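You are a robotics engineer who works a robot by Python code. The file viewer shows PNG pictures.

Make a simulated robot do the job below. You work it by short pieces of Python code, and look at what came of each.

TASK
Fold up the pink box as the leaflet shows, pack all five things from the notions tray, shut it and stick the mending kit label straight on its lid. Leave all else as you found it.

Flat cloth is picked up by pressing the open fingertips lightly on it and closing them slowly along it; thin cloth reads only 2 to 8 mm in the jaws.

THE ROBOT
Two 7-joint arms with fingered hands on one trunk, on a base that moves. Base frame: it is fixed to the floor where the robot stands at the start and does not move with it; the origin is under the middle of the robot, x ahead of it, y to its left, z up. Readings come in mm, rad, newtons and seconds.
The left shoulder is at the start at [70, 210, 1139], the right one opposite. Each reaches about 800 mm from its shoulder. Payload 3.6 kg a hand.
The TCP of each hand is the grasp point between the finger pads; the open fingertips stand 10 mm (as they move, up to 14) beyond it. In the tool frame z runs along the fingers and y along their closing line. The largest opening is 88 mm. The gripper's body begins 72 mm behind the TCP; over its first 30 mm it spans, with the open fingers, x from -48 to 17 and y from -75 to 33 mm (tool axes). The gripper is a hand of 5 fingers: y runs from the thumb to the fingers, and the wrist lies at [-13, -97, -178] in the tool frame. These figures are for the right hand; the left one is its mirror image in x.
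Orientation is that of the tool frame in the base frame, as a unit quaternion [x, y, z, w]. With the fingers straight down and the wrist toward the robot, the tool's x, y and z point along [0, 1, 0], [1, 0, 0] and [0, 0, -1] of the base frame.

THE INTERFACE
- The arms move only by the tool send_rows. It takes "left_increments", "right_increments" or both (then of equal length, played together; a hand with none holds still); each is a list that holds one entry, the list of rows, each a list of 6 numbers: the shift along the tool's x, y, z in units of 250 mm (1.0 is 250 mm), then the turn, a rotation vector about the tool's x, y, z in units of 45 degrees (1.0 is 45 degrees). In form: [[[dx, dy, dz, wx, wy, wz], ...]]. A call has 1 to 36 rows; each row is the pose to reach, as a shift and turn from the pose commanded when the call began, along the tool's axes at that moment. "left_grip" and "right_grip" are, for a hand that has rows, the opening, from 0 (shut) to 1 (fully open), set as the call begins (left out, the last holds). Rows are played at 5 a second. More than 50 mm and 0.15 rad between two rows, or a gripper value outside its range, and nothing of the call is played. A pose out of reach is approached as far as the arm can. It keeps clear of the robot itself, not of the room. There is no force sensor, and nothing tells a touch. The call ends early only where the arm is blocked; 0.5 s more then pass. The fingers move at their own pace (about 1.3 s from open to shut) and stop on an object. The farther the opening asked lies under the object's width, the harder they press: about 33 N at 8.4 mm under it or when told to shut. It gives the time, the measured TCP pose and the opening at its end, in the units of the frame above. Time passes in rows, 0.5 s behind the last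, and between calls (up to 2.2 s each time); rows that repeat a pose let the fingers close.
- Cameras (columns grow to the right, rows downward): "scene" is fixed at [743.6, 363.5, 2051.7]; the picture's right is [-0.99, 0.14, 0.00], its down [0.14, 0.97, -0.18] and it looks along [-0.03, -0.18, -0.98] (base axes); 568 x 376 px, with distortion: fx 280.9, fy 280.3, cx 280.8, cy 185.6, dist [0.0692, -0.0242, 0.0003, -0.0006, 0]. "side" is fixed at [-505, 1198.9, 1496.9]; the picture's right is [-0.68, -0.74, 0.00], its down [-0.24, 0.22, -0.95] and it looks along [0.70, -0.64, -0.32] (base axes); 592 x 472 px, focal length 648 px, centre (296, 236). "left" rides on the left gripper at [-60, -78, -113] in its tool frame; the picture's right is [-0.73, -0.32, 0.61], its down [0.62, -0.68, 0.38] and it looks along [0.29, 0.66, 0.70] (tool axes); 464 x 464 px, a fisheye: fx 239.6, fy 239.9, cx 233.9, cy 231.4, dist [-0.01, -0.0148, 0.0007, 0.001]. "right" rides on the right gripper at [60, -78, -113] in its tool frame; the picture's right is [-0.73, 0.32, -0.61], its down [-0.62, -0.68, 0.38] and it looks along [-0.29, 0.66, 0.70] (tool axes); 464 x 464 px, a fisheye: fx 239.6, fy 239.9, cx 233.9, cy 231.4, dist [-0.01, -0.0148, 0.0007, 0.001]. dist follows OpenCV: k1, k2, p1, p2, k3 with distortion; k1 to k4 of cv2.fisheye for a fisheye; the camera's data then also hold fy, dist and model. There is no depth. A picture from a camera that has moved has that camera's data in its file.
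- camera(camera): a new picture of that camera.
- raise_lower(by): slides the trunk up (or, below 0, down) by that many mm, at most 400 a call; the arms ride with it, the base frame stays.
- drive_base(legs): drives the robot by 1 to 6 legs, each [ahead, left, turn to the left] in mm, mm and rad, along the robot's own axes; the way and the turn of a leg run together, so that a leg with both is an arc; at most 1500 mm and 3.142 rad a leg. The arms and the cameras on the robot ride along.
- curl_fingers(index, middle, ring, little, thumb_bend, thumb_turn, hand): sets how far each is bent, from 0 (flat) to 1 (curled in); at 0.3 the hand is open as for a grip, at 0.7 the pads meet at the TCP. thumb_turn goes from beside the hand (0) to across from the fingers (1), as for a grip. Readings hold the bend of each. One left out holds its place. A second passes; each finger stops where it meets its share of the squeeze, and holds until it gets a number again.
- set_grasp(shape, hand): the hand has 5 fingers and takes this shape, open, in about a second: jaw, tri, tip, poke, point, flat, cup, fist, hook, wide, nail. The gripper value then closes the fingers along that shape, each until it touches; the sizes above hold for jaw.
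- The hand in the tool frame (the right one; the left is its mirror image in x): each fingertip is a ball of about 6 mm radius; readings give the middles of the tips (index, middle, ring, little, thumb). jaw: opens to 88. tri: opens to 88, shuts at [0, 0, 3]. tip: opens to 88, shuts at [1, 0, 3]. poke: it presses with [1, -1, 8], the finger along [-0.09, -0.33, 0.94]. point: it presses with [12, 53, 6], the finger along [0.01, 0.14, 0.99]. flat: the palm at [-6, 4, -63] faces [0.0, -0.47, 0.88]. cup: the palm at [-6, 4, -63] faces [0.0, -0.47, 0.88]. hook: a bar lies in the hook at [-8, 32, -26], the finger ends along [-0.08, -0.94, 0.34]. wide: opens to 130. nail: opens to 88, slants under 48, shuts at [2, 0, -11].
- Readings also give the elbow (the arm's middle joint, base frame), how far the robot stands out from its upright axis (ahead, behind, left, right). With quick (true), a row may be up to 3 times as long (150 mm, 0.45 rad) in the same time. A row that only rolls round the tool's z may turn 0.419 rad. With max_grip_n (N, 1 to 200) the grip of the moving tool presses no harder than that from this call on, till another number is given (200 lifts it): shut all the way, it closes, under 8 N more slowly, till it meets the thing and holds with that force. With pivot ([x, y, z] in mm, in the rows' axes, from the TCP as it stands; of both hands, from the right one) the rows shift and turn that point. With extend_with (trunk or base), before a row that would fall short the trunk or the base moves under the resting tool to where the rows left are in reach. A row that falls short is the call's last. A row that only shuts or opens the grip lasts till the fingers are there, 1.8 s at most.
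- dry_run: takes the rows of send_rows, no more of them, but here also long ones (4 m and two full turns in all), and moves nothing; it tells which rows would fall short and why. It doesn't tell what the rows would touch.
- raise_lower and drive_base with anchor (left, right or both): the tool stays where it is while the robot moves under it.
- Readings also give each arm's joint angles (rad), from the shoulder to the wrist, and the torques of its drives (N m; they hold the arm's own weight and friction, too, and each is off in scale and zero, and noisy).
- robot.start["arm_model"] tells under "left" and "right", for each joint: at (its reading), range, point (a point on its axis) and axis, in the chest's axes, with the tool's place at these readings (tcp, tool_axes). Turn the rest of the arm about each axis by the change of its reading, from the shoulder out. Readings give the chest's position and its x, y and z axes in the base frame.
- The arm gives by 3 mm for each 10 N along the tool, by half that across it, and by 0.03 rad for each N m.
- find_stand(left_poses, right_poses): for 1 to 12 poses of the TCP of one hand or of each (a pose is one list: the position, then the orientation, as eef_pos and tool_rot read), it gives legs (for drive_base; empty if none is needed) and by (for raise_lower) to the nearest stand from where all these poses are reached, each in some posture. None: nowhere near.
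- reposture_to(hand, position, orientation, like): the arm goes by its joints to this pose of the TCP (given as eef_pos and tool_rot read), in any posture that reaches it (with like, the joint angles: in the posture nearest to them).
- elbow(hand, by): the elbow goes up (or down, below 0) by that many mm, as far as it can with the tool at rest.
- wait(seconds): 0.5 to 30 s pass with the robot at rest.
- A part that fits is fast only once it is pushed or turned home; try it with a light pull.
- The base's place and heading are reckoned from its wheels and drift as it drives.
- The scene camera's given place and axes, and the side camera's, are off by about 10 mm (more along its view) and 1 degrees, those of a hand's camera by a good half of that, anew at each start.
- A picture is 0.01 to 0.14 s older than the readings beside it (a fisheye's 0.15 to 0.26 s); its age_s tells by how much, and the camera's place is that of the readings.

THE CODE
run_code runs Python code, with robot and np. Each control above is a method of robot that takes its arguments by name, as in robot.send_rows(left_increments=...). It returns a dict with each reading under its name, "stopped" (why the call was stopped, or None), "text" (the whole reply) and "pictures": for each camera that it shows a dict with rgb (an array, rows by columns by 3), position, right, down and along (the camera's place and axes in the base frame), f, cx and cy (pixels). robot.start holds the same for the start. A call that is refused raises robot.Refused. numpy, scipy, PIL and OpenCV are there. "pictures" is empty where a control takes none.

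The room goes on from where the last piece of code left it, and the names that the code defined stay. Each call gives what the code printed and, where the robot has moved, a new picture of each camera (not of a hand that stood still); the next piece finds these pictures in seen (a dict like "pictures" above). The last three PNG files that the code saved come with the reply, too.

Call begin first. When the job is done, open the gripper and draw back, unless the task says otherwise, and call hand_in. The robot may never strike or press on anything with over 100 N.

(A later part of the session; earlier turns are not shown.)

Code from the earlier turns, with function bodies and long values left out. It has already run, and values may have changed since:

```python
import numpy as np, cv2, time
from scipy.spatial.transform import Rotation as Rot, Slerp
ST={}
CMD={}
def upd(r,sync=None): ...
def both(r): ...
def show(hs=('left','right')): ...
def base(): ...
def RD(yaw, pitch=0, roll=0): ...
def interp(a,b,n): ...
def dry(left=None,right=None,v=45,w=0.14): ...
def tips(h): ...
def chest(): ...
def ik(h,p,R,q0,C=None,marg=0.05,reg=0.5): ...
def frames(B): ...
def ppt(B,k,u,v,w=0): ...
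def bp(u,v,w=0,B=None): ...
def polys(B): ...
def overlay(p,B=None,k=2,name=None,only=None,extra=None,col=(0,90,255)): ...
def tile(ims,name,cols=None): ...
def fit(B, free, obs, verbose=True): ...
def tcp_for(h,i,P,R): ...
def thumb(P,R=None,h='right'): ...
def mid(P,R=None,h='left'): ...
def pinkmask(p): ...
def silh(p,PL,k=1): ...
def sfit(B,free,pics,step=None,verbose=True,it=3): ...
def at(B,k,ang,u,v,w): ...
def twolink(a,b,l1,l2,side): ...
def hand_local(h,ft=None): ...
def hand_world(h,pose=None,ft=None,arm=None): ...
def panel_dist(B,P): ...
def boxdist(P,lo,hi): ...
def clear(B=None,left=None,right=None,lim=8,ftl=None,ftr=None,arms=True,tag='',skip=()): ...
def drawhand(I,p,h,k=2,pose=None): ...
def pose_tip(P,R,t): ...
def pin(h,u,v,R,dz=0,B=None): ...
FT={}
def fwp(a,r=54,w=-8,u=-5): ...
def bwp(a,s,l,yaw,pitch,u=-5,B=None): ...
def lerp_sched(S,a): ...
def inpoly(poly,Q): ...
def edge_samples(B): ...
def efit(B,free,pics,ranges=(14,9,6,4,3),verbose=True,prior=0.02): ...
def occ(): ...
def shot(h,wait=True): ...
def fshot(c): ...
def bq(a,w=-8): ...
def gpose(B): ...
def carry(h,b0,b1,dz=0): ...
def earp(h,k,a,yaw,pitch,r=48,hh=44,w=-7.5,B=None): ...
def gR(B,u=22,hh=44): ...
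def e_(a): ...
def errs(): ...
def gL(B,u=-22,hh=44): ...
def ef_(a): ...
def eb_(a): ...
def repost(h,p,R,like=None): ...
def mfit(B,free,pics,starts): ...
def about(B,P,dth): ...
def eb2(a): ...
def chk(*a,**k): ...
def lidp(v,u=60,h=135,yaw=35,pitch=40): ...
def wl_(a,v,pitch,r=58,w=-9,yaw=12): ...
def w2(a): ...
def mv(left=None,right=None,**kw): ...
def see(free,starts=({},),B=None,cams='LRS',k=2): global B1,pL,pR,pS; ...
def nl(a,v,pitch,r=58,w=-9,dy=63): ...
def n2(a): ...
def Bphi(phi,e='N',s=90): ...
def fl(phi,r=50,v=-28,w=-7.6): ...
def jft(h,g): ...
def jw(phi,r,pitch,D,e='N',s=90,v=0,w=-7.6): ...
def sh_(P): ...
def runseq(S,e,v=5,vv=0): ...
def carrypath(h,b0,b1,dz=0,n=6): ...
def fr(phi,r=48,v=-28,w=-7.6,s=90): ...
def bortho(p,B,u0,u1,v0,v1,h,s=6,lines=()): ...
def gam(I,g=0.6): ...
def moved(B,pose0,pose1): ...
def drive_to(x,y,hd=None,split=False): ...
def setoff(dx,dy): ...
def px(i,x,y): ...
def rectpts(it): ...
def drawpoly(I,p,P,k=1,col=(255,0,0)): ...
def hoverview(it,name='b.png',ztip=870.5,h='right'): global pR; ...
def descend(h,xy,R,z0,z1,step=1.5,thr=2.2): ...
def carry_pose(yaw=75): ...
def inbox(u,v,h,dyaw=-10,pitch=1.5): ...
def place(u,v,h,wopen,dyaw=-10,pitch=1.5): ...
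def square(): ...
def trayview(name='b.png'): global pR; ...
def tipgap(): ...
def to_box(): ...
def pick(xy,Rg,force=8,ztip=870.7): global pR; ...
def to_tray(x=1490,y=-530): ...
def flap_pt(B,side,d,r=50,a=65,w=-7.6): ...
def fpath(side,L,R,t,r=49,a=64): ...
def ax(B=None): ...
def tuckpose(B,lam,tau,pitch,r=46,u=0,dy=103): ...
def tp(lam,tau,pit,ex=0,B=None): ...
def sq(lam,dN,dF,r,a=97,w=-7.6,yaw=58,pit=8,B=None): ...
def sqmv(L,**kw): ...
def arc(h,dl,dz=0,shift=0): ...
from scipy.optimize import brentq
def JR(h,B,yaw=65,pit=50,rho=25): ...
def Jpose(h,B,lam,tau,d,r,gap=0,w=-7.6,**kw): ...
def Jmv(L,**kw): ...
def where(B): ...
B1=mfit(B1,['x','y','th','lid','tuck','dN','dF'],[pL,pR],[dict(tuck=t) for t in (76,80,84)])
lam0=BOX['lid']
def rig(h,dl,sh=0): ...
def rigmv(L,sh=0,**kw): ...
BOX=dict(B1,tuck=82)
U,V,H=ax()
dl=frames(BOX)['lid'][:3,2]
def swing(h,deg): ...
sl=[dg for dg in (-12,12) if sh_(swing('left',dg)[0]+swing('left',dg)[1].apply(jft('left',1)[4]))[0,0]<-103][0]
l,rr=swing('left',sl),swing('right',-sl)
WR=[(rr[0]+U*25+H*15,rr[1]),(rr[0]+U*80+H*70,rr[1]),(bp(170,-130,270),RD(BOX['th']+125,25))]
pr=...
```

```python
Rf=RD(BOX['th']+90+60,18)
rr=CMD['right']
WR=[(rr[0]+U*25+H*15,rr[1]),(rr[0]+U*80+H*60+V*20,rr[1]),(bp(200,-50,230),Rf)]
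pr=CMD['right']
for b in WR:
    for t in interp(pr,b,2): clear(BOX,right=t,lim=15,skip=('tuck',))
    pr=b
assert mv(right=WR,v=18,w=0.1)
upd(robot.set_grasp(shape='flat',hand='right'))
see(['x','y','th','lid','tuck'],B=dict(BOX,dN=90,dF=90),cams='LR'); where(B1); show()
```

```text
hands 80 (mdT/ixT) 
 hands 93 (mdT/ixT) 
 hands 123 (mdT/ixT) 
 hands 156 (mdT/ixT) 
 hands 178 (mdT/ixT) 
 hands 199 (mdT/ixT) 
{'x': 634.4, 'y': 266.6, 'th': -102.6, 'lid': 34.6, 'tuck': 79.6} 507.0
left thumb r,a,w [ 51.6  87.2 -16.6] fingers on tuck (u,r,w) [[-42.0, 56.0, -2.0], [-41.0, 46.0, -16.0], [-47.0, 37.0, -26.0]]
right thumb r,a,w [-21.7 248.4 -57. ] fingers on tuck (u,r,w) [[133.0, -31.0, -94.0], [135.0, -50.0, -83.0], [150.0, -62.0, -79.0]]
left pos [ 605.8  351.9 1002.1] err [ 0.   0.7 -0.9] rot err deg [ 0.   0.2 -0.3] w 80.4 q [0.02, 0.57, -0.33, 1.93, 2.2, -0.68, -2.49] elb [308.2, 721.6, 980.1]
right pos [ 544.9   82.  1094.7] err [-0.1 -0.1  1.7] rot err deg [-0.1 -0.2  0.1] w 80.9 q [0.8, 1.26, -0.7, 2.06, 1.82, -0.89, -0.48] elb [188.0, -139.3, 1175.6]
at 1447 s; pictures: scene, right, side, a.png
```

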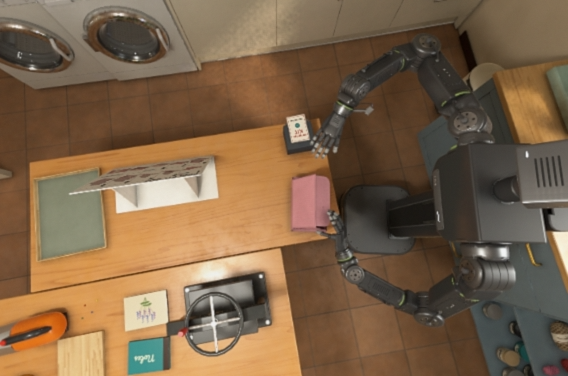

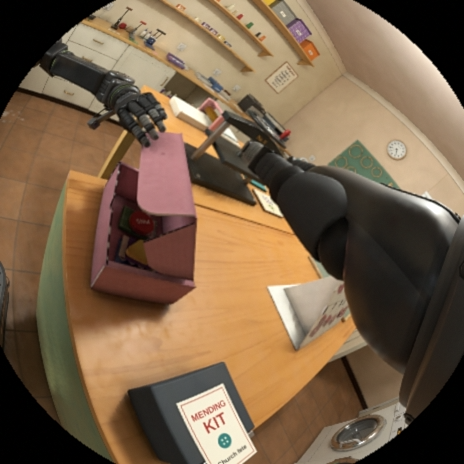

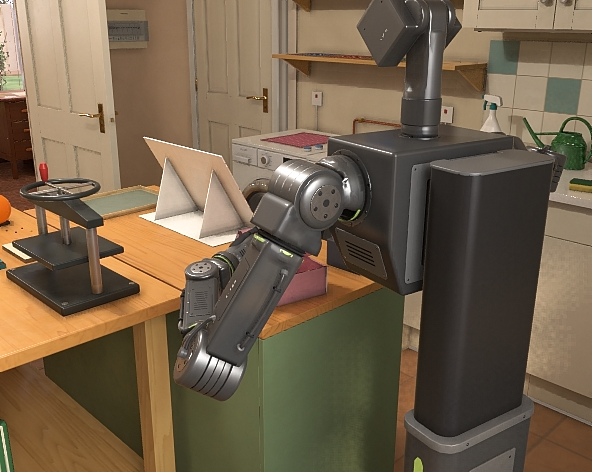

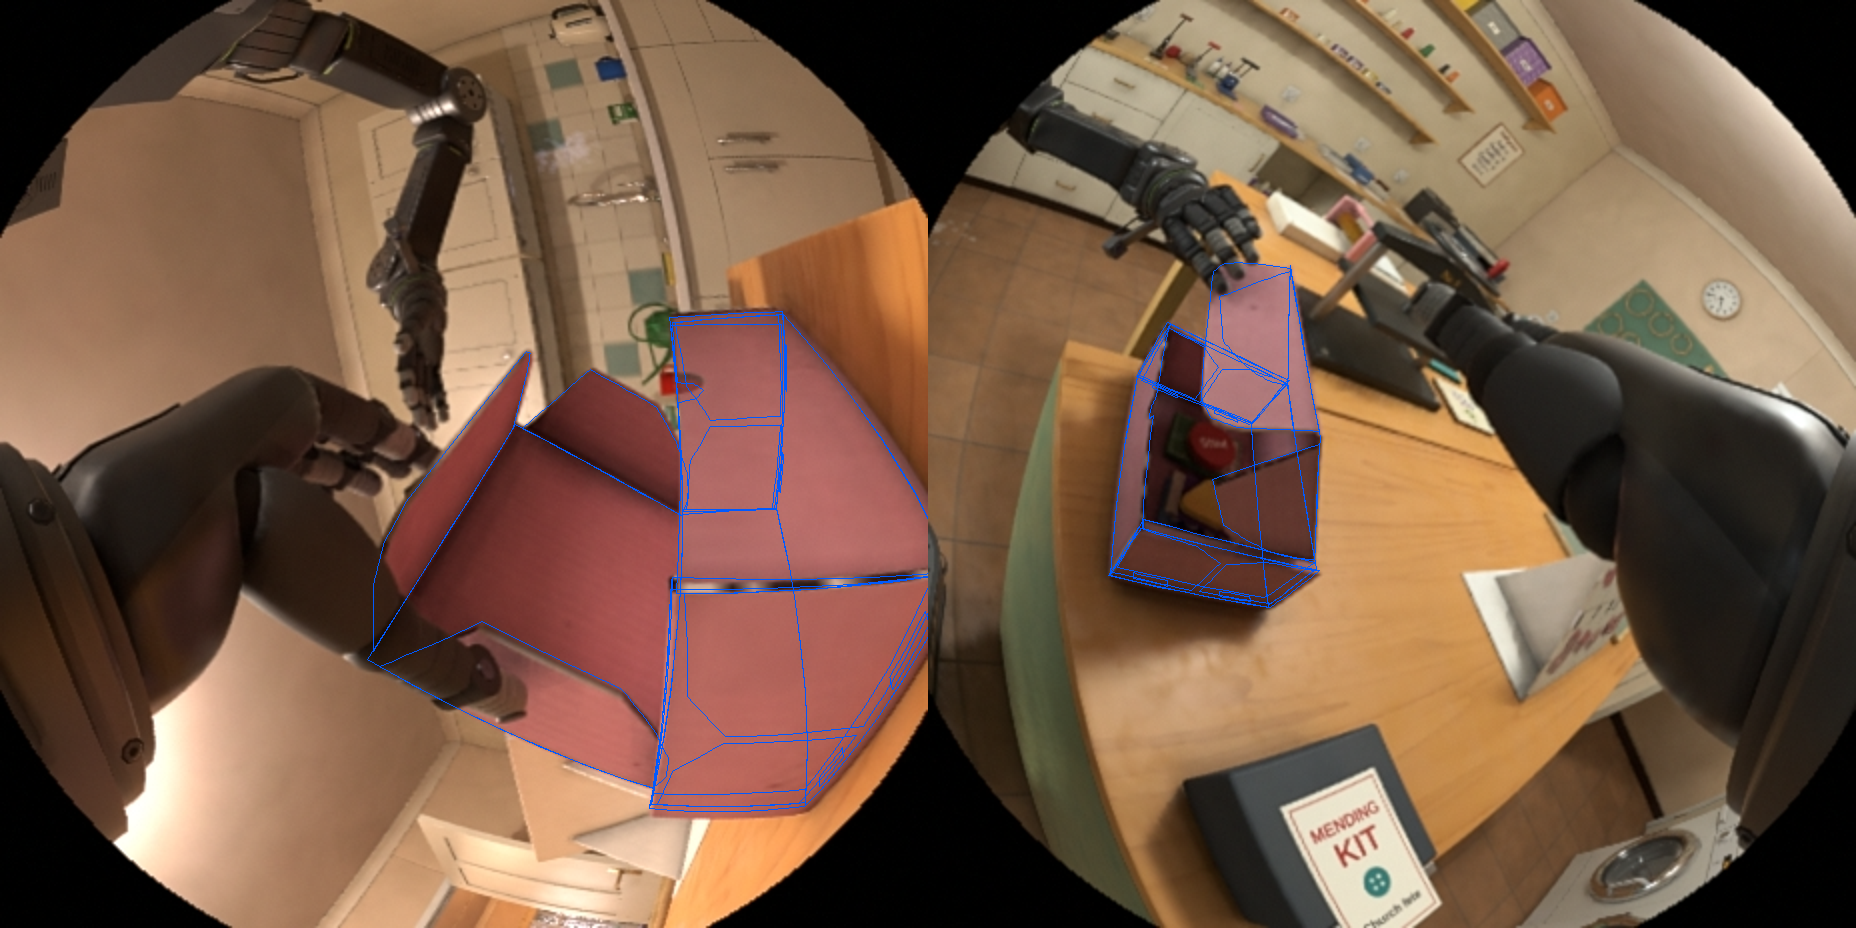

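```python
BOX=dict(B1); U,V,H=ax()
tiR=np.array([9.8,81,-20.1])
def edge(lam,u=25,dv=5,dh=5.5,B=None): 
    return pose_tip(ppt(dict(B or BOX,lid=lam),'lid',u,271.3,-0.8)+V*dv+H*dh,Rf,tiR)
for lam,dh in ((34.6,25),(34.6,5.5),(48,5.5),(59,5.5)):
    clear(dict(BOX,lid=lam,tuck=80 if lam<40 else 61),right=edge(lam,dh=dh),lim=10,tag=str(lam))
assert mv(right=[edge(34.6,u=70,dh=35),edge(34.6,dh=25)],v=20)
dry(right=[edge(l) for l in (35,48,59)])
assert mv(right=[edge(l) for l in (34.6,38,42,48)],v=4,hold=1)
show(['right'])
see(['x','y','th','lid','tuck'],[dict(lid=l,tuck=t) for l,t in ((48,61),(44,65),(40,72))],B=BOX,cams='LR')
```

```text
34.6 hands 76 (rgT/ixT) L-tuck:ixT=-4,ix3=2,mdT=9 | L-dN:thT=8
34.6 hands 73 (mdT/ixT) L-tuck:ixT=-4,ix3=2,mdT=9 | L-dN:thT=8 | R-lid:ixT=1,ix3=5 | R-tuck:ixT=1,ix3=5
48 hands 61 (mdT/ixT) L-tuck:ixT=2,ix3=8 | L-dN:thT=8 | R-lid:ixT=1,ix3=5 | R-tuck:ixT=1,ix3=5
59 hands 58 (ixT/ixT) L-dN:thT=8 | R-lid:ixT=1,ix3=5,mdT=10 | R-tuck:ixT=1,ix3=5
every row is in reach
right fingertips at the last pose, as now bent (base frame): [[586.0, 252.0, 1008.0], [607.0, 246.0, 1006.0], [616.0, 228.0, 1007.0], [615.0, 200.0, 1011.0], [544.0, 240.0, 1016.0]]
right pos [561.2 190.3 984.8] err [-0.4  1.3  2.3] rot err deg [ 0.3 -0.7  0.2] w 0.0 q [0.71, 0.98, -0.95, 2.1, 1.26, -0.71, -0.17] elb [234.6, -104.7, 1102.7]
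{'x': 633.8, 'y': 267.3, 'th': -103.0, 'lid': 43.2, 'tuck': 66.4} 506.0
at 1456 s; pictures: scene, right, side, a.png
```

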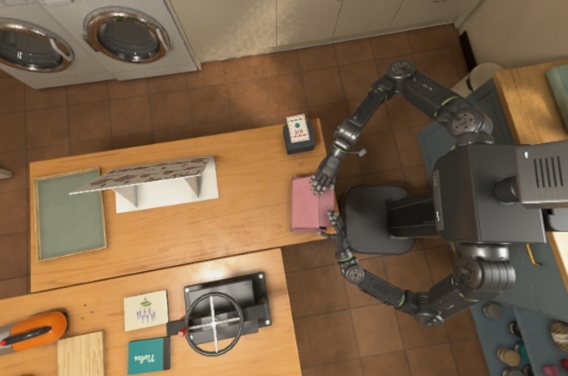

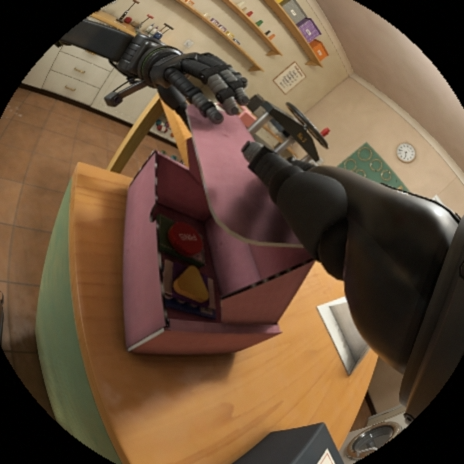

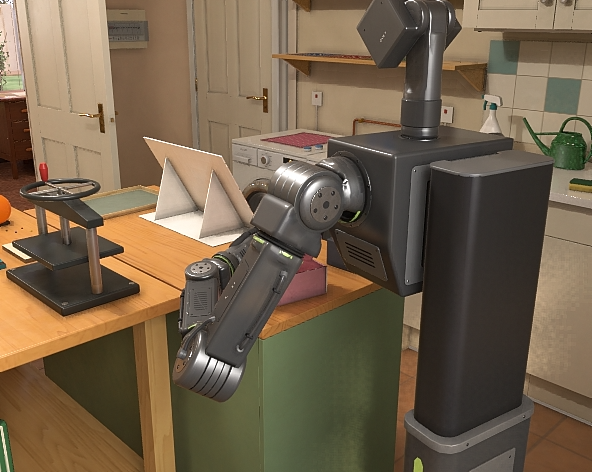

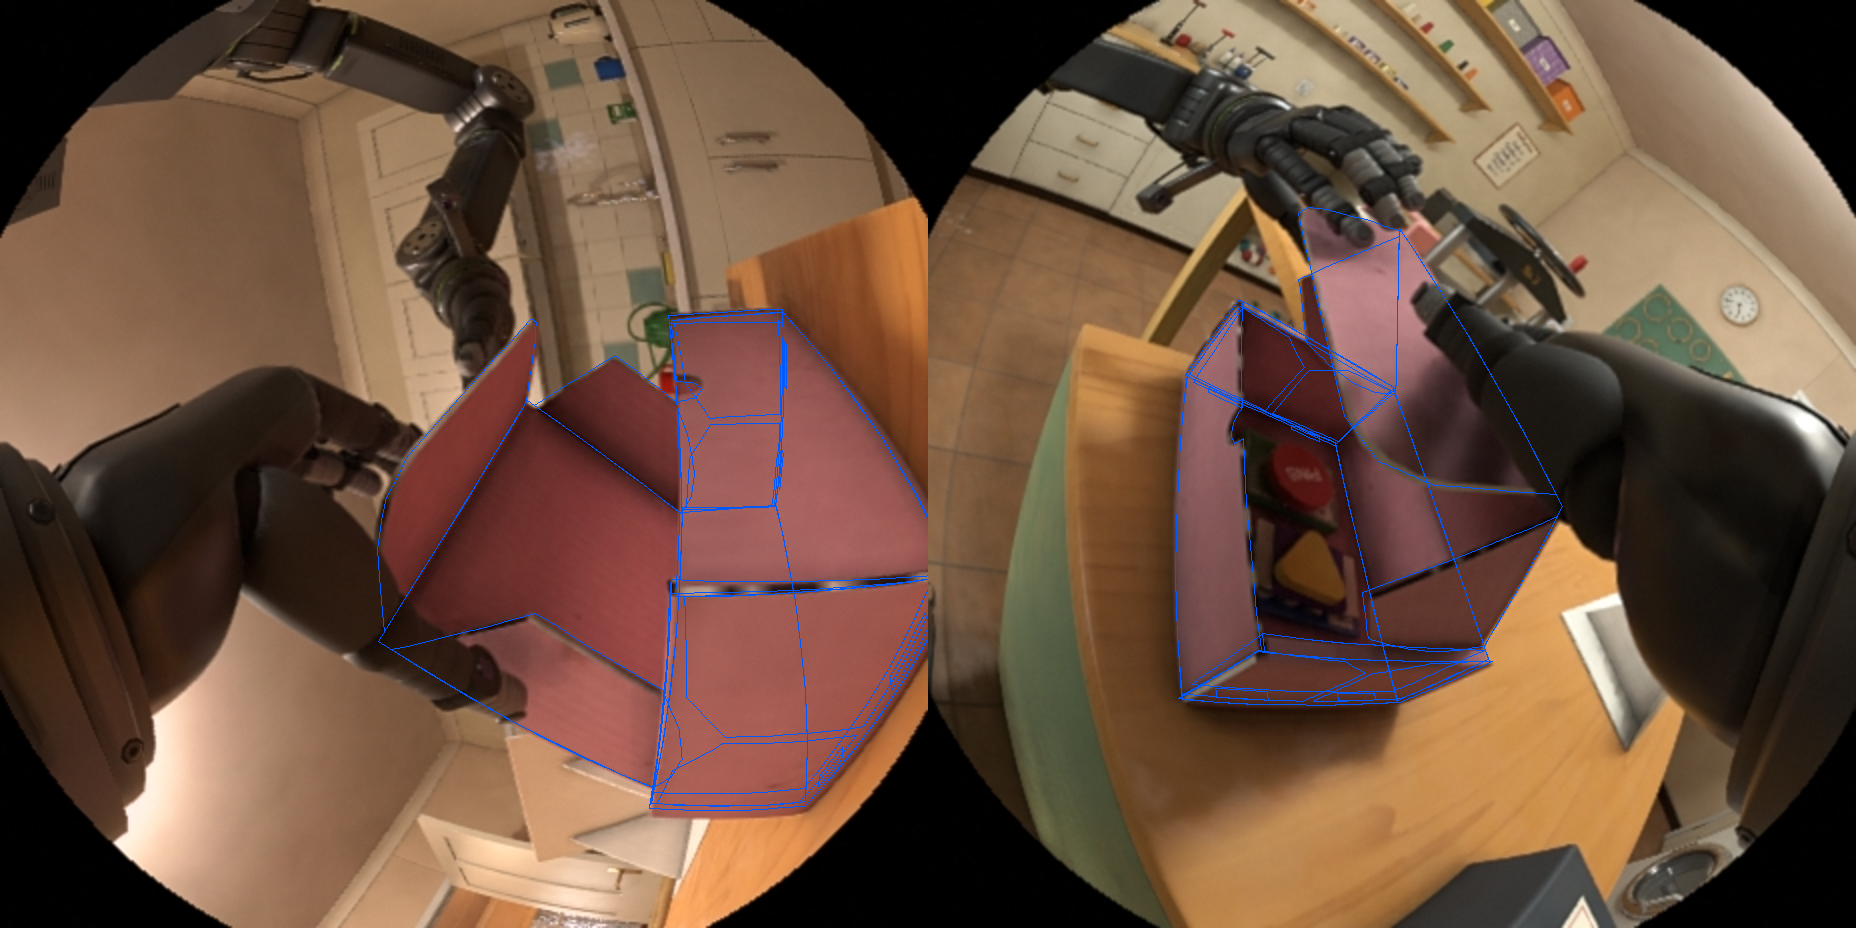

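```python
assert mv(right=[edge(l) for l in (52,56,60,63)],v=4,hold=1)
ll=CMD['left']
WL=[(ll[0]-U*25+H*12,ll[1]),(ll[0]-U*90+H*60+V*20,ll[1]),(bp(-210,-30,230),RD(BOX['th']+90-45,10))]
pl=CMD['left']
for b in WL:
    for t in interp(pl,b,2): clear(dict(BOX,lid=58,tuck=63),left=t,lim=15)
    pl=b
assert mv(left=WL,v=18,w=0.1)
see(['x','y','th','lid','tuck'],[dict(lid=l,tuck=t) for l,t in ((58,61),(54,64))],B=BOX,cams='LR'); show()
print(sh_(tips('right')).round(1))
```

```text
hands 71 (ixT/ixT) R-lid:ixT=-3,ix3=-2,mdT=0 | R-tuck:ixT=-4,ix3=-3,md2=1 | R-dF:lt1=13,rg1=13
 hands 85 (ixT/ixT) R-lid:ixT=-3,ix3=-2,mdT=0 | R-tuck:ixT=-4,ix3=-3,md2=1 | R-dF:lt1=13,rg1=13
 hands 123 (ixT/ixT) R-lid:ixT=-3,ix3=-2,mdT=0 | R-tuck:ixT=-4,ix3=-3,md2=1 | R-dF:lt1=13,rg1=13
 hands 163 (ixT/ixT) R-lid:ixT=-3,ix3=-2,mdT=0 | R-tuck:ixT=-4,ix3=-3,md2=1 | R-dF:lt1=13,rg1=13
 hands 187 (ixT/mdT) R-lid:ixT=-3,ix3=-2,mdT=0 | R-tuck:ixT=-4,ix3=-3,md2=1 | R-dF:lt1=13,rg1=13
 hands 212 (ixT/mdT) R-lid:ixT=-3,ix3=-2,mdT=0 | R-tuck:ixT=-4,ix3=-3,md2=1 | R-dF:lt1=13,rg1=13
{'x': 640.5, 'y': 264.5, 'th': -101.3, 'lid': 59.4, 'tuck': 65.3} 413.0
left pos [ 650.9  479.4 1093.4] err [-0.   1.3  0.4] rot err deg [-0.1  0.1 -0. ] w 82.0 q [1.04, 1.22, -0.92, 2.09, 1.48, -0.96, 0.02] elb [418.5, 819.0, 1188.5]
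right pos [542.2 194.3 955.3] err [-0.6  1.1  1.6] rot err deg [-0.  -0.3  0. ] w 0.0 q [0.63, 1.0, -0.97, 2.13, 1.17, -0.65, -0.15] elb [223.9, -105.7, 1098.8]
[[ 24.6 -50.2 136.5]
 [ 25.9 -27.2 135.5]
 [ 41.6 -14.9 136.8]
 [ 69.1  -9.2 141.4]
 [ 45.1 -87.2 145.6]]
at 1466 s; pictures: scene, right, left, side, a.png
```

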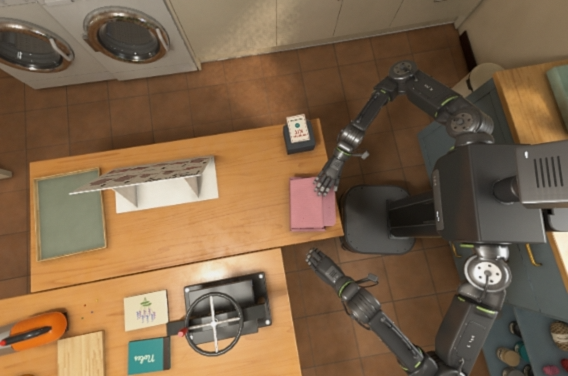

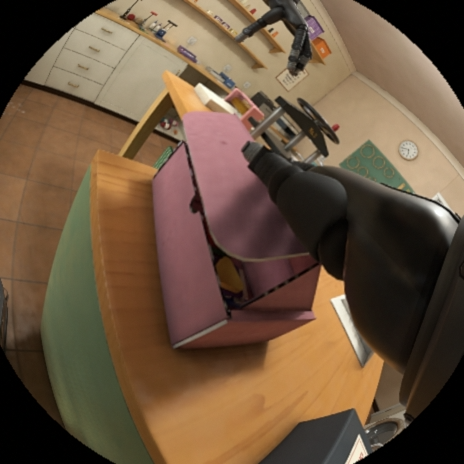

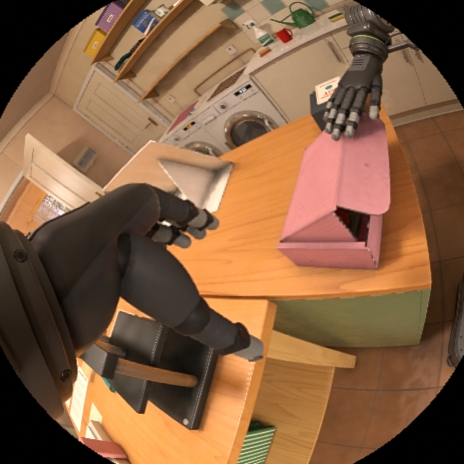

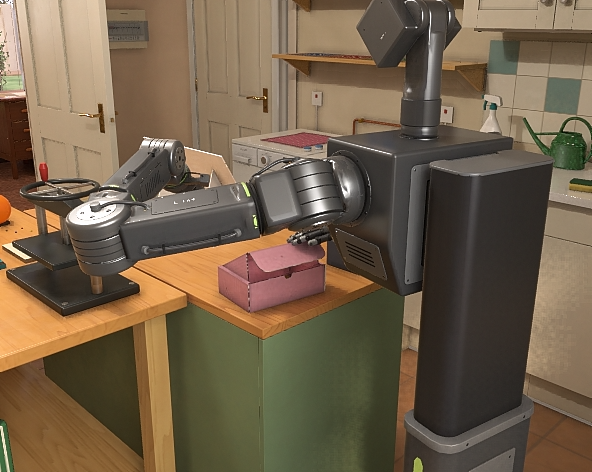

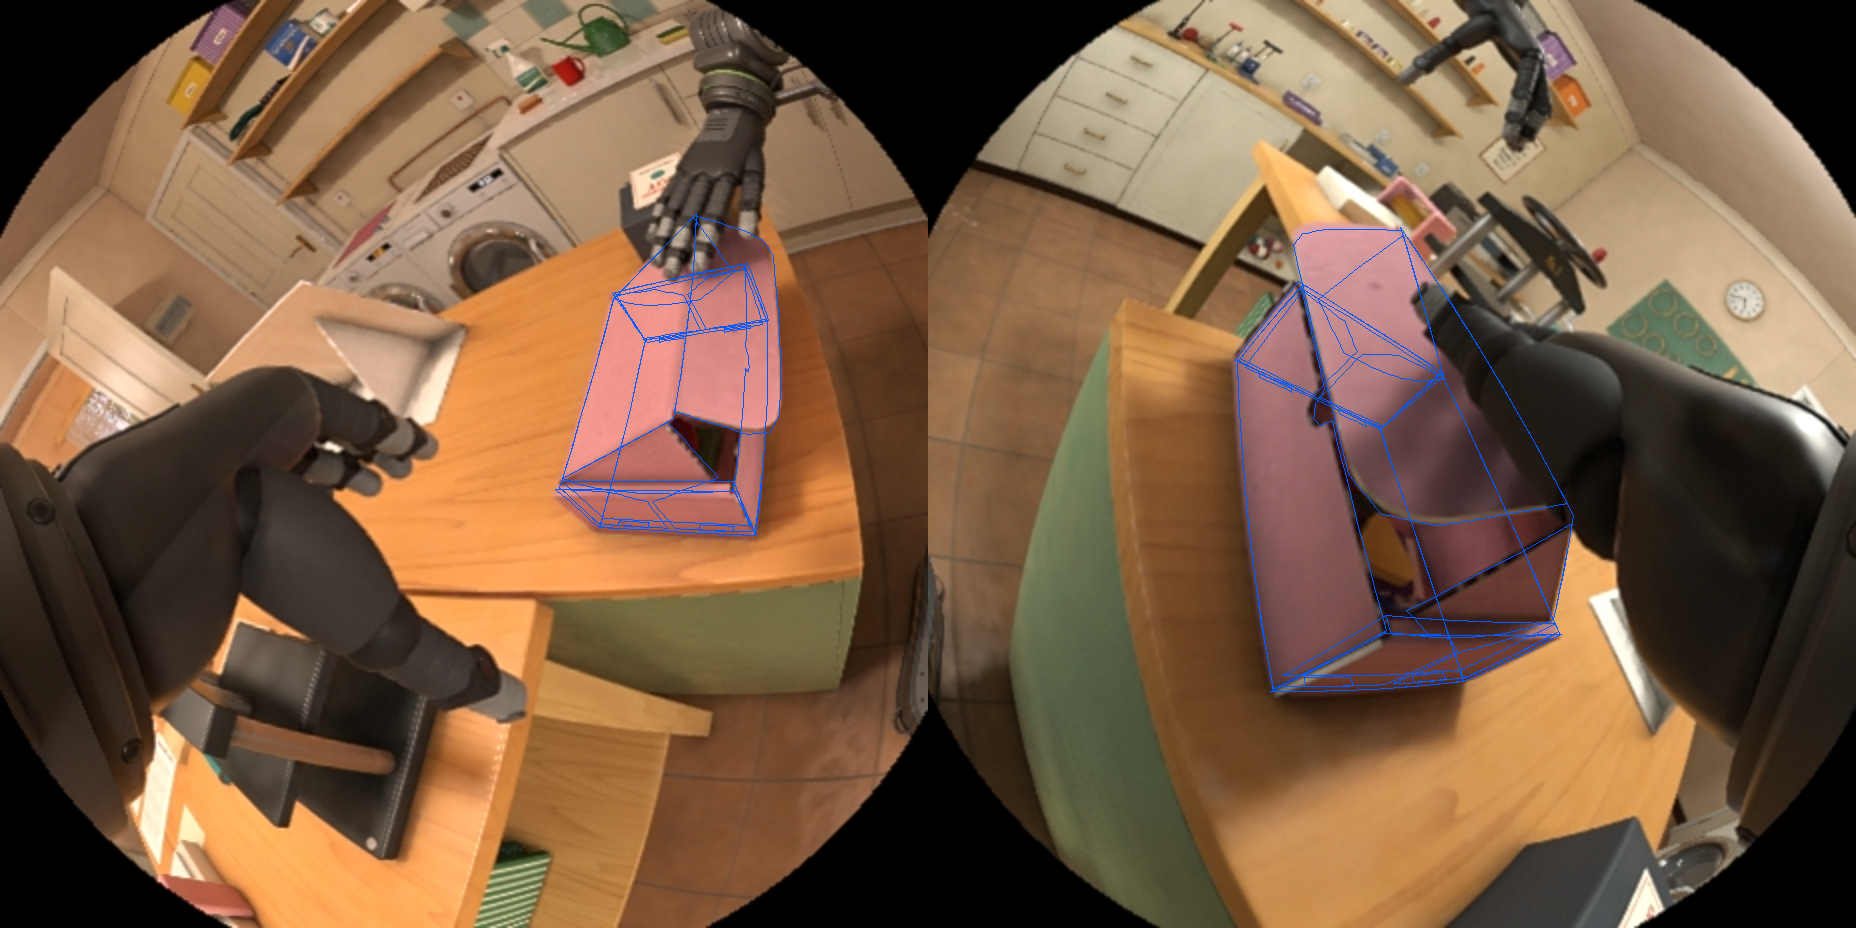

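```python
BOX=dict(B1); U,V,H=ax()
p=CMD['right'][0].copy()
assert mv(right=[p+H*10+V*5,p+H*30+V*18,p+H*60+V*25],v=6)
assert mv(right=[(bp(200,-40,220),RD(BOX['th']+90+55,5))],v=25,hold=1)
see(['x','y','th','lid','tuck'],[dict(lid=l,tuck=t) for l,t in ((55,62),(48,62),(40,62))],B=BOX,cams='LR')
```

```text
{'x': 642.9, 'y': 264.5, 'th': -100.5, 'lid': 50.2, 'tuck': 60.8} 551.0
at 1471 s; pictures: scene, right, side, a.png
```

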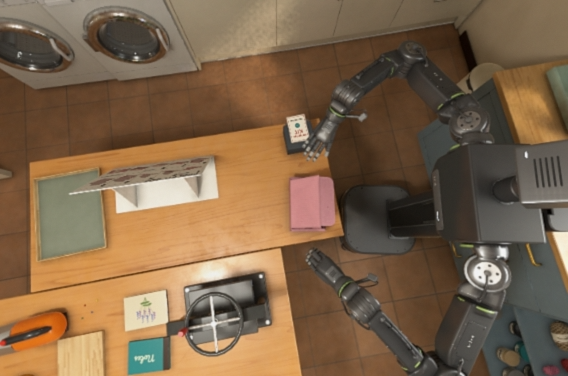

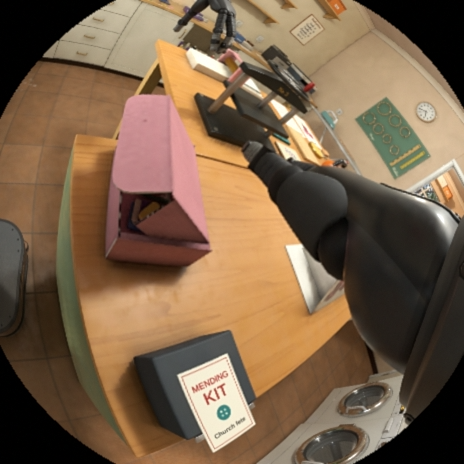

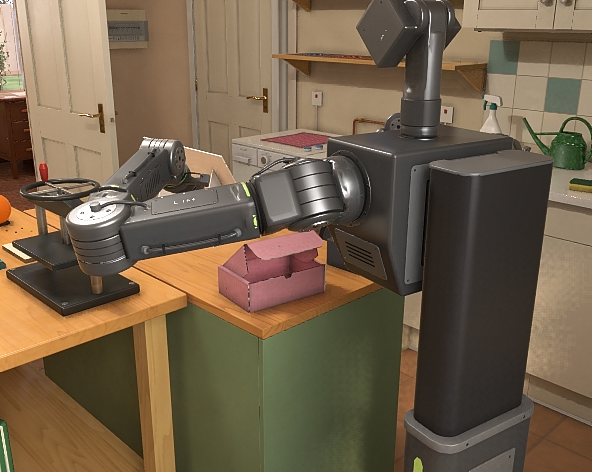

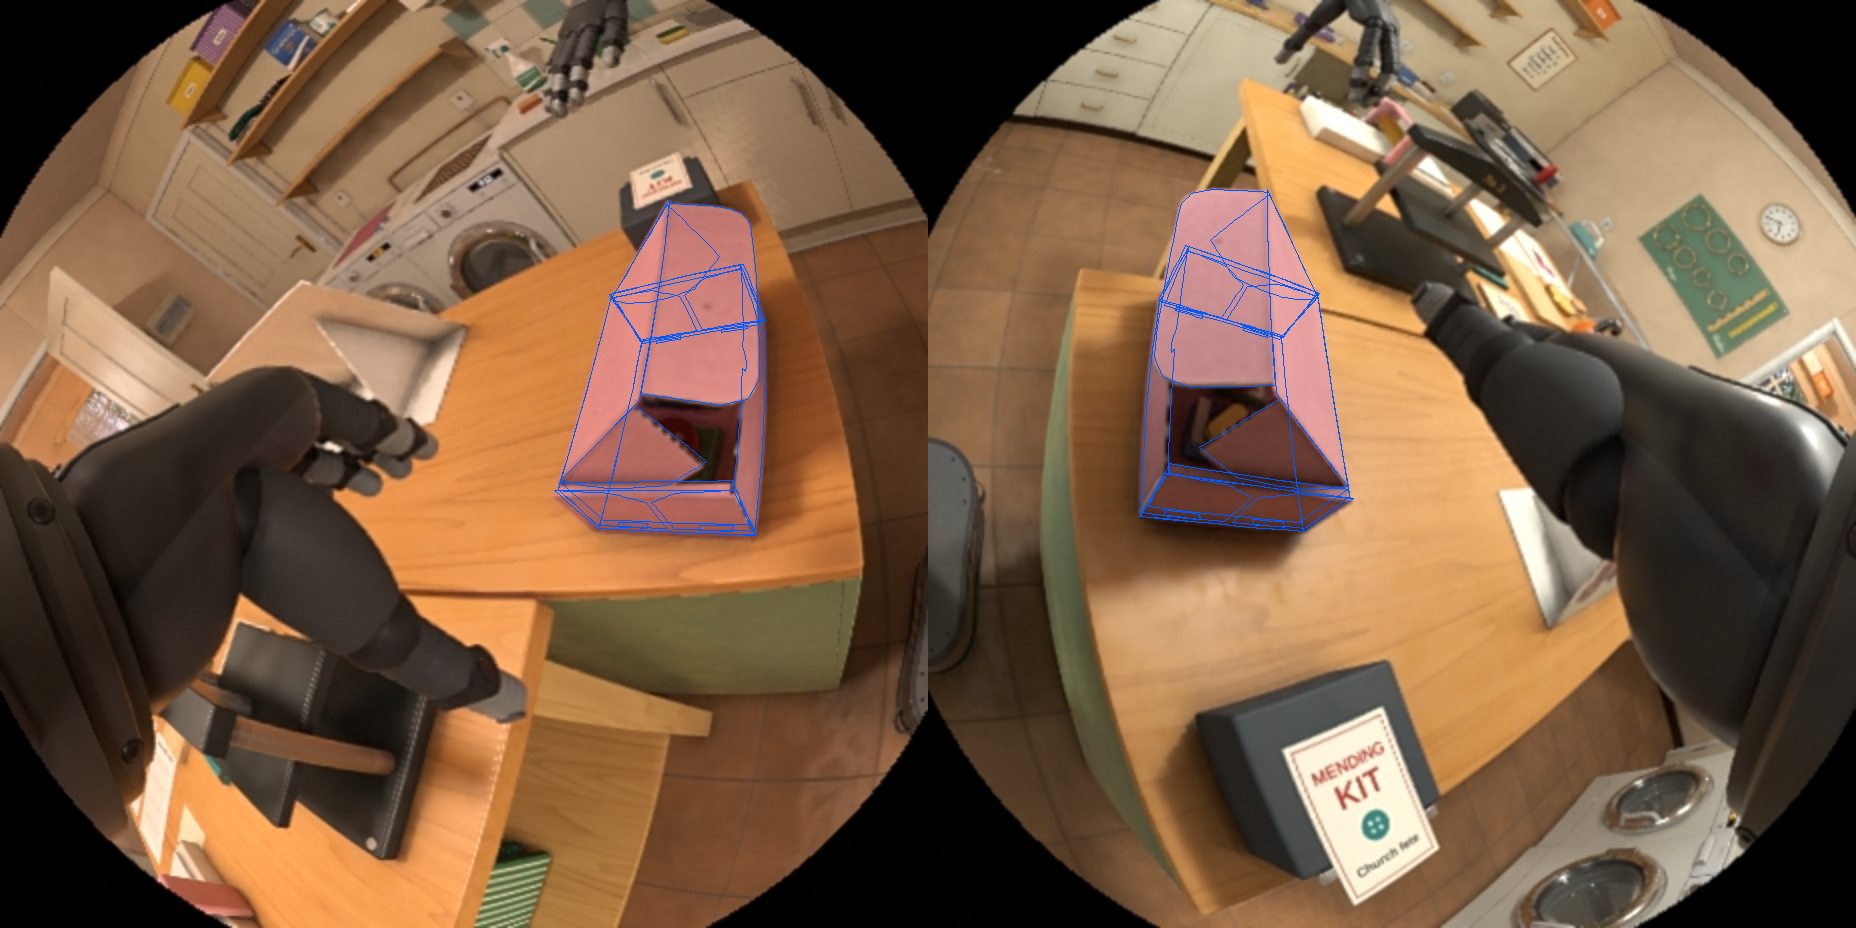

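```python
BOX=dict(B1); U,V,H=ax()
pk=np.array(FT[('poke','right')][0])
def brace(lam,B=None,u=-8,hf=57,back=0,w=-7.6,dy=84):
    B=B or BOX; U,V,H=ax(B); ft=jft('left',1.0); fc=ft[:2].mean(0); Pf=bp(u,68.8+6+back,hf,B); F=frames(dict(B,lid=lam))['lid']
    def pose(pit): return pose_tip(Pf,Rot.from_rotvec(U*np.radians(pit))*RD(B['th']+dy,0),fc)
    def f(pit):
        p=pose(pit); return (p[0]+p[1].apply(ft[4])-F[:3,3])@F[:3,2]-w
    pit=brentq(f,-70,10); return pose(pit),pit
def poke(lam,tau,r,w=-7.6,B=None,yaw=15,pit=70,u=0):
    B=B or BOX; return pose_tip(ppt(dict(B,lid=lam,tuck=tau),'tuck',u,271.3+r,w),RD(B['th']+90+yaw,pit),pk)
print([round(brace(l)[1]) for l in (50,59,69,88)])
def Cat(du,dv,dth,z):
    p=bp(du,dv,0); return (np.array([p[0],p[1],z]),Rot.from_euler('z',BOX['th']+90+dth,degrees=True).as_matrix()@Rc0)
c,Rc=chest(); Rc0=Rot.from_euler('z',-ST['robot x, y, heading'][2]).as_matrix()@Rc; print(Rc0.round(2), sh_(c))
qn=np.array([1.6,0.9,-1.8,1.9,1.0,-0.8,0.9]); qr=np.array([0.9,0.4,-1.5,1.7,-0.9,-1.2,1.5])
for du,dv,dth,z in ((0,-525,0,1238),(80,-525,0,1238),(80,-540,-10,1238),(60,-560,-15,1238),(0,-560,-20,1238)):
    C=Cat(du,dv,dth,z); out=[]
    for lam in (50,69):
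        q,e=ik('left',*brace(lam)[0],qn,C=C,reg=.3); out.append(f'L q4 {q[3]:.2f} q6 {q[5]:.2f} e{e:.0f}')
    for yaw,pit in ((15,70),(30,65)):
      for a in ((58,61,44),(69,108,38)):
        q,e=ik('right',*poke(*a,yaw=yaw,pit=pit),qr,C=C,reg=.3); out.append(f'R{yaw} q4 {q[3]:.2f} q6 {q[5]:.2f} e{e:.0f}')
    print(du,dv,dth,z,out)
```

```text
[-46, -38, -29, -12]
[[ 1.  0.  0.]
 [-0.  1.  0.]
 [-0.  0.  1.]] [[ -20.2 -523.1  376. ]]
0 -525 0 1238 ['L q4 0.53 q6 -1.36 e0', 'L q4 1.17 q6 -1.26 e0', 'R15 q4 2.05 q6 -1.36 e0', 'R15 q4 1.85 q6 -1.36 e0', 'R30 q4 2.12 q6 -1.06 e0', 'R30 q4 1.92 q6 -1.07 e0']
80 -525 0 1238 ['L q4 0.80 q6 -1.36 e0', 'L q4 1.31 q6 -1.23 e0', 'R15 q4 1.89 q6 -1.36 e0', 'R15 q4 1.69 q6 -1.36 e0', 'R30 q4 1.99 q6 -1.11 e0', 'R30 q4 1.80 q6 -1.09 e0']
80 -540 -10 1238 ['L q4 1.01 q6 -1.36 e0', 'L q4 1.44 q6 -1.20 e0', 'R15 q4 1.74 q6 -1.27 e0', 'R15 q4 1.53 q6 -1.25 e0', 'R30 q4 1.84 q6 -0.97 e0', 'R30 q4 1.63 q6 -0.96 e0']
60 -560 -15 1238 ['L q4 0.97 q6 -1.36 e0', 'L q4 1.42 q6 -1.19 e0', 'R15 q4 1.68 q6 -1.17 e0', 'R15 q4 1.45 q6 -1.15 e0', 'R30 q4 1.75 q6 -0.87 e0', 'R30 q4 1.53 q6 -0.88 e0']
0 -560 -20 1238 ['L q4 1.01 q6 -1.36 e0', 'L q4 1.44 q6 -1.20 e0', 'R15 q4 1.74 q6 -1.08 e0', 'R15 q4 1.51 q6 -1.08 e0', 'R30 q4 1.78 q6 -0.77 e0', 'R30 q4 1.56 q6 -0.83 e0']
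at 1471 s; pictures: none, as the robot has not moved
```

```python
for du,dv,dth,z in ((0,-525,-15,1300),(40,-530,-15,1320),(0,-525,-20,1340),(-20,-523,-18,1310),(-20,-523,-10,1310)):
    C=Cat(du,dv,dth,z); out=[]
    for lam in (50,69):
        q,e=ik('left',*brace(lam)[0],qn,C=C,reg=.3); out.append(f'L q4 {q[3]:.2f} q6 {q[5]:.2f} e{e:.0f}')
    for yaw,pit in ((25,70),(30,55)):
      for a in ((58,61,44),(69,108,38)):
        q,e=ik('right',*poke(*a,yaw=yaw,pit=pit),qr,C=C,reg=.3); out.append(f'R{yaw} q4 {q[3]:.2f} q6 {q[5]:.2f} e{e:.0f}')
    print(du,dv,dth,z,out)
```

```text
0 -525 -15 1300 ['L q4 1.03 q6 -1.36 e0', 'L q4 1.43 q6 -1.11 e0', 'R25 q4 1.70 q6 -1.06 e0', 'R25 q4 1.45 q6 -1.10 e0', 'R30 q4 1.86 q6 -0.80 e0', 'R30 q4 1.64 q6 -0.80 e0']
40 -530 -15 1320 ['L q4 1.02 q6 -1.30 e0', 'L q4 1.43 q6 -1.05 e0', 'R25 q4 1.54 q6 -1.12 e0', 'R25 q4 1.26 q6 -1.07 e0', 'R30 q4 1.73 q6 -0.83 e0', 'R30 q4 1.49 q6 -0.82 e0']
0 -525 -20 1340 ['L q4 1.07 q6 -1.24 e0', 'L q4 1.45 q6 -1.02 e0', 'R25 q4 1.48 q6 -1.03 e0', 'R25 q4 1.18 q6 -1.00 e0', 'R30 q4 1.67 q6 -0.77 e0', 'R30 q4 1.42 q6 -0.80 e0']
-20 -523 -18 1310 ['L q4 1.06 q6 -1.29 e0', 'L q4 1.45 q6 -1.09 e0', 'R25 q4 1.66 q6 -1.06 e0', 'R25 q4 1.39 q6 -1.06 e0', 'R30 q4 1.82 q6 -0.75 e0', 'R30 q4 1.59 q6 -0.77 e0']
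-20 -523 -10 1310 ['L q4 0.79 q6 -1.36 e0', 'L q4 1.27 q6 -1.12 e0', 'R25 q4 1.74 q6 -1.15 e0', 'R25 q4 1.49 q6 -1.13 e0', 'R30 q4 1.92 q6 -0.85 e0', 'R30 q4 1.69 q6 -0.86 e0']
at 1471 s; pictures: none, as the robot has not moved
```

```python
both(robot.raise_lower(by=90))
r=both(robot.drive_base(legs=[[0,0,float(np.radians(-17))]])); base(); show()
upd(robot.set_grasp(shape='poke',hand='right'))
wl=(bp(-120,20,260),RD(BOX['th']+70,-15)); wr=(bp(150,-110,230),RD(BOX['th']+90+35,25))
assert mv(left=[wl],right=[wr],v=30,hold=1)
see(['x','y','th','lid'],[{},dict(x=BOX['x']+10),dict(x=BOX['x']-10),dict(y=BOX['y']+10),dict(y=BOX['y']-10)],B=BOX,cams='LR')
print(ST['right_fingertips'])
```

```text
t 1474.9 base [132.0, 378.7, -0.511] chest [132.9, 379.1, 1328.5] out [565.0, 267.0, 564.0, 553.0] trunk [-862.0, 78.0]
left pos [ 657.6  322.7 1180.6] err [0. 0. 0.] rot err deg [0. 0. 0.] w 82.0 q [1.07, 1.23, -0.95, 2.09, 1.49, -0.96, 0.02] elb [534.9, 716.1, 1281.0]
right pos [ 454.   -35.1 1174.2] err [0. 0. 0.] rot err deg [0. 0. 0.] w 0.0 q [1.0, 1.12, -0.83, 1.99, 1.6, -1.14, -0.23] elb [81.0, -135.9, 1261.9]
{'x': 641.7, 'y': 265.7, 'th': -100.4, 'lid': 50.5} 435.0
[[2.0, -0.2, 2.0], [-7.5, -3.4, -38.9], [-20.1, -6.3, -46.4], [-30.7, -7.3, -52.0], [4.6, -1.9, -34.3]]
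at 1479 s; pictures: scene, right, left, side, a.png
```

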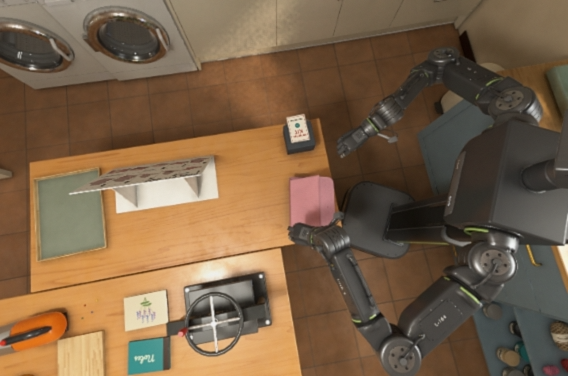

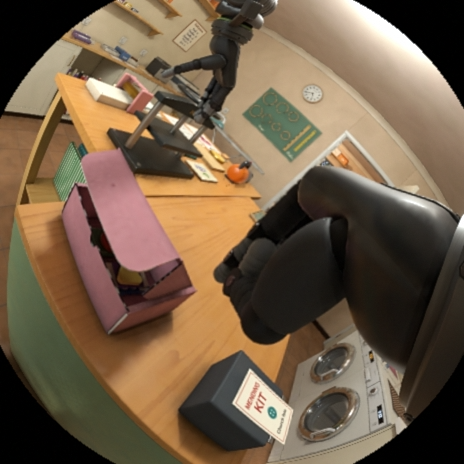

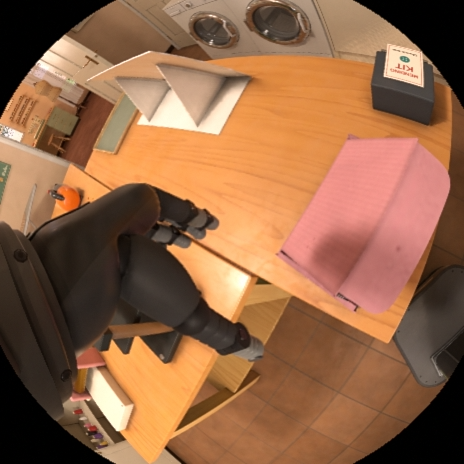

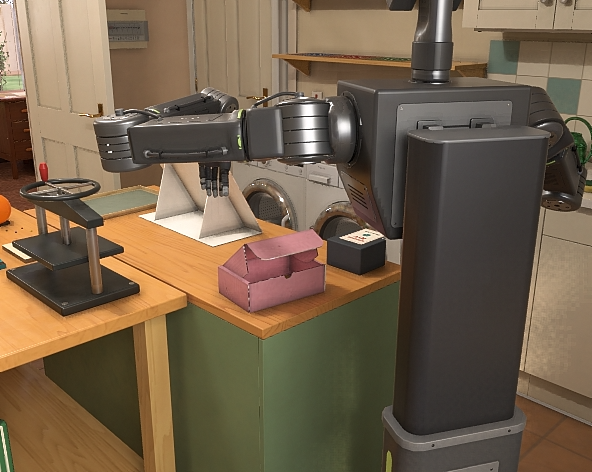

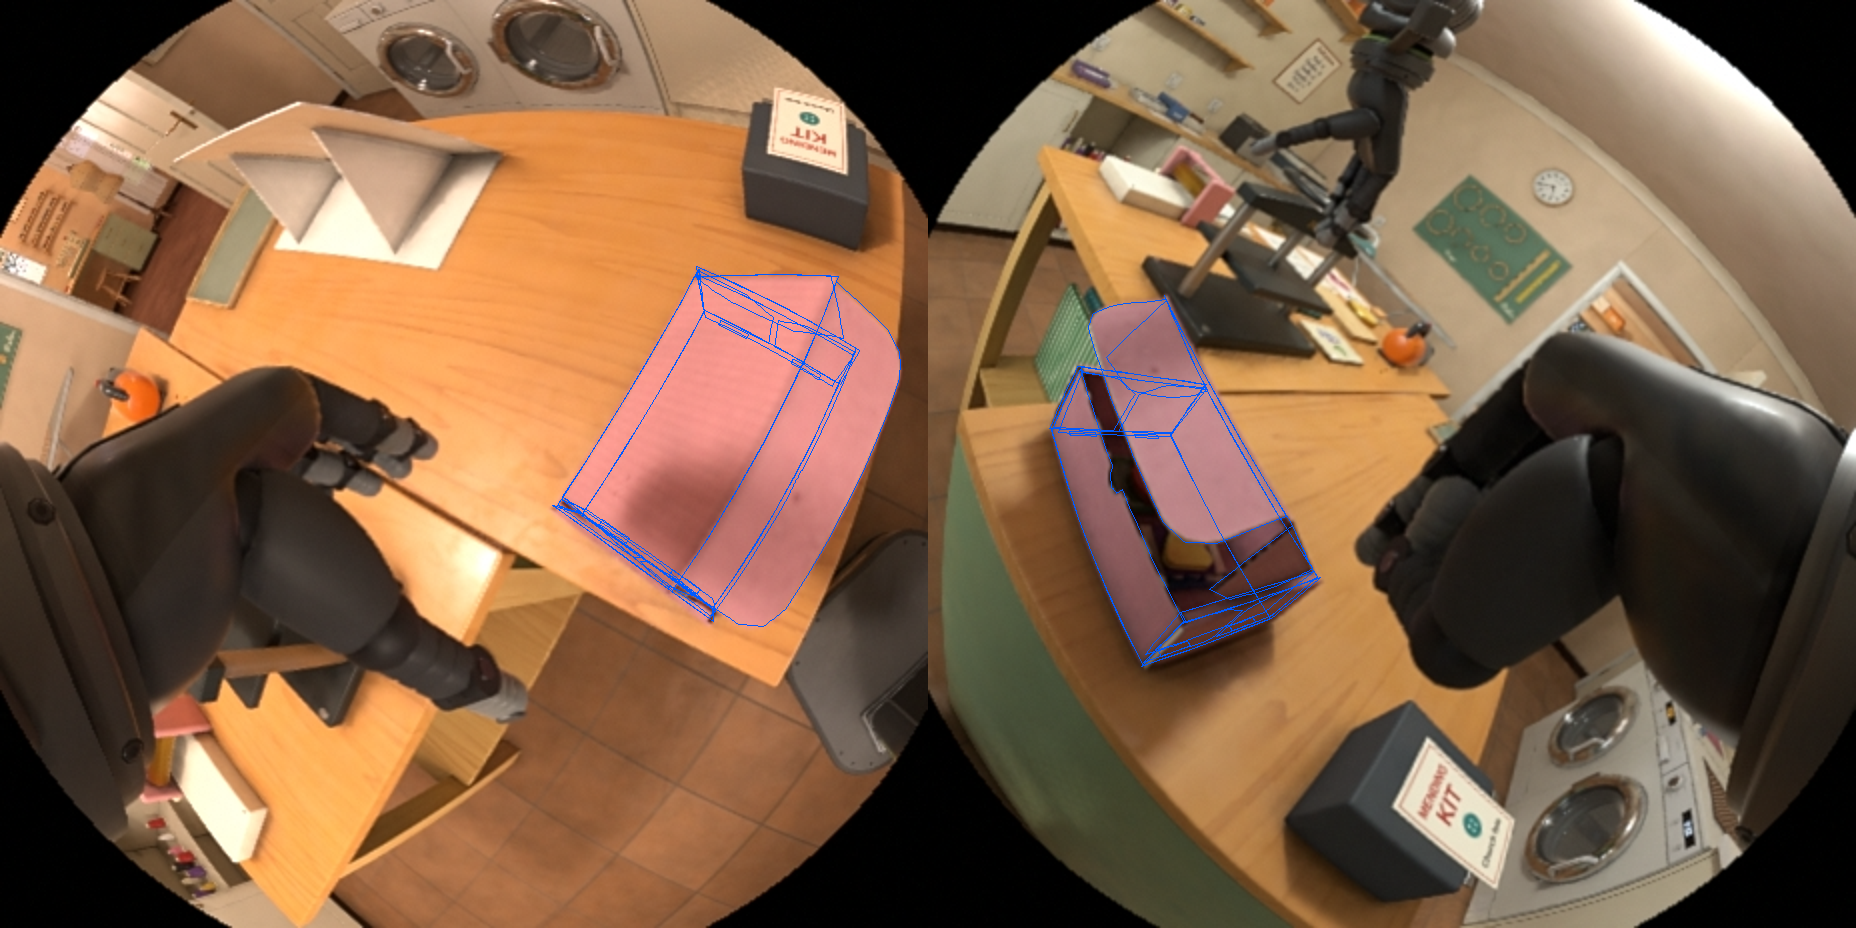

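```python
BOX=dict(B1); U,V,H=ax(); pk=np.array([2,-0.2,2.])
b0,_=brace(50.5,back=14,w=-18,dy=89,u=-4); b1,_=brace(50.5,back=2,w=-10,dy=89,u=-4)
WL=[(b0[0]+H*70+V*5,b0[1]),b0,b1]
r0=poke(59,61,44,w=-45,yaw=25,pit=62)
WR=[(r0[0]+U*40-V*30+H*30,r0[1])]
for p in WL: clear(BOX,left=p,right=WR[0],lim=15)
for a in ((59,61,44),(59,85,42),(59,108,39),(69,108,39)):
    clear(dict(BOX,lid=a[0],tuck=a[1]),left=brace(a[0],dy=89,u=-4)[0],right=poke(*a,yaw=25,pit=62),lim=15,tag=str(a))
assert mv(left=WL[:1],right=WR,v=25)
assert mv(left=WL[1:],v=8,hold=1)
dry(left=[brace(l,dy=89,u=-4)[0] for l in (55,59,69,80)],right=[poke(*a,yaw=25,pit=62) for a in ((59,61,44),(59,85,42),(59,108,39),(69,108,39))])
see(['x','y','th','lid'],B=BOX,cams='LR'); show(); print(sh_(tips('left')).round(1))
```

```text
hands 159 (thT/ix3) 
 hands 162 (thT/ixT) L-bw:ixT=13,mdT=14 | L-lid:thT=11
 hands 151 (thT/ixT) L-bw:ixT=1,mdT=2,rgT=6 | L-lid:thT=3,ixT=8,ix3=10
(59, 61, 44) hands 75 (thT/ixT) L-bw:ixT=-1,mdT=0,rgT=4 | L-lid:thT=0,ix3=6,ixT=8 | R-tuck:ixT=0,ix3=9,th2=12
(59, 85, 42) hands 64 (thT/ix3) L-bw:ixT=-1,mdT=0,rgT=4 | L-lid:thT=0,ix3=6,ixT=8 | R-tuck:ixT=0,ix3=7,ix2=13
(59, 108, 39) hands 50 (thT/ix3) L-bw:ixT=-1,mdT=0,rgT=4 | L-lid:thT=0,ix3=6,ixT=8 | R-tuck:ixT=0,ix3=3,ix2=6
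(69, 108, 39) hands 46 (thT/ix2) L-bw:ixT=-1,mdT=0,rgT=4 | L-lid:thT=0,ix3=5,md3=8 | R-fw:ixT=6,ix3=13,rg2=15 | R-lid:rg1=10,md1=11,ix2=14 | R-tuck:ixT=0,ix3=1,ix2=2
every row is in reach
left fingertips at the last pose, as now bent (base frame): [[714.0, 248.0, 921.0], [718.0, 262.0, 921.0], [723.0, 275.0, 923.0], [727.0, 288.0, 939.0], [624.0, 272.0, 956.0]]
right fingertips at the last pose, as now bent (base frame): [[575.0, 278.0, 939.0], [542.0, 259.0, 957.0], [538.0, 244.0, 957.0], [535.0, 233.0, 959.0], [543.0, 273.0, 954.0]]
{'x': 642.8, 'y': 265.6, 'th': -100.3, 'lid': 51.2} 368.0
left pos [685.9 260.1 957.8] err [ 0.3 -0.5  0.5] rot err deg [-0.1 -0.1  0.1] w 82.1 q [1.4, 0.44, -1.91, 0.99, 1.8, -1.23, 0.83] elb [589.9, 481.0, 1268.1]
right pos [ 496.9  248.8 1046.3] err [ 0.5 -0.3 -0.5] rot err deg [-0.  -0.1  0.2] w 0.0 q [-0.2, 0.31, -0.7, 2.06, -0.22, 0.02, 0.32] elb [17.0, 118.2, 1032.1]
[[  3.3  75.9  58.8]
 [-10.2  77.3  56.9]
 [-24.8  80.7  57.5]
 [-38.6  88.8  71.7]
 [ -3.3   8.5 130.5]]
at 1484 s; pictures: scene, right, left, side, a.png
```

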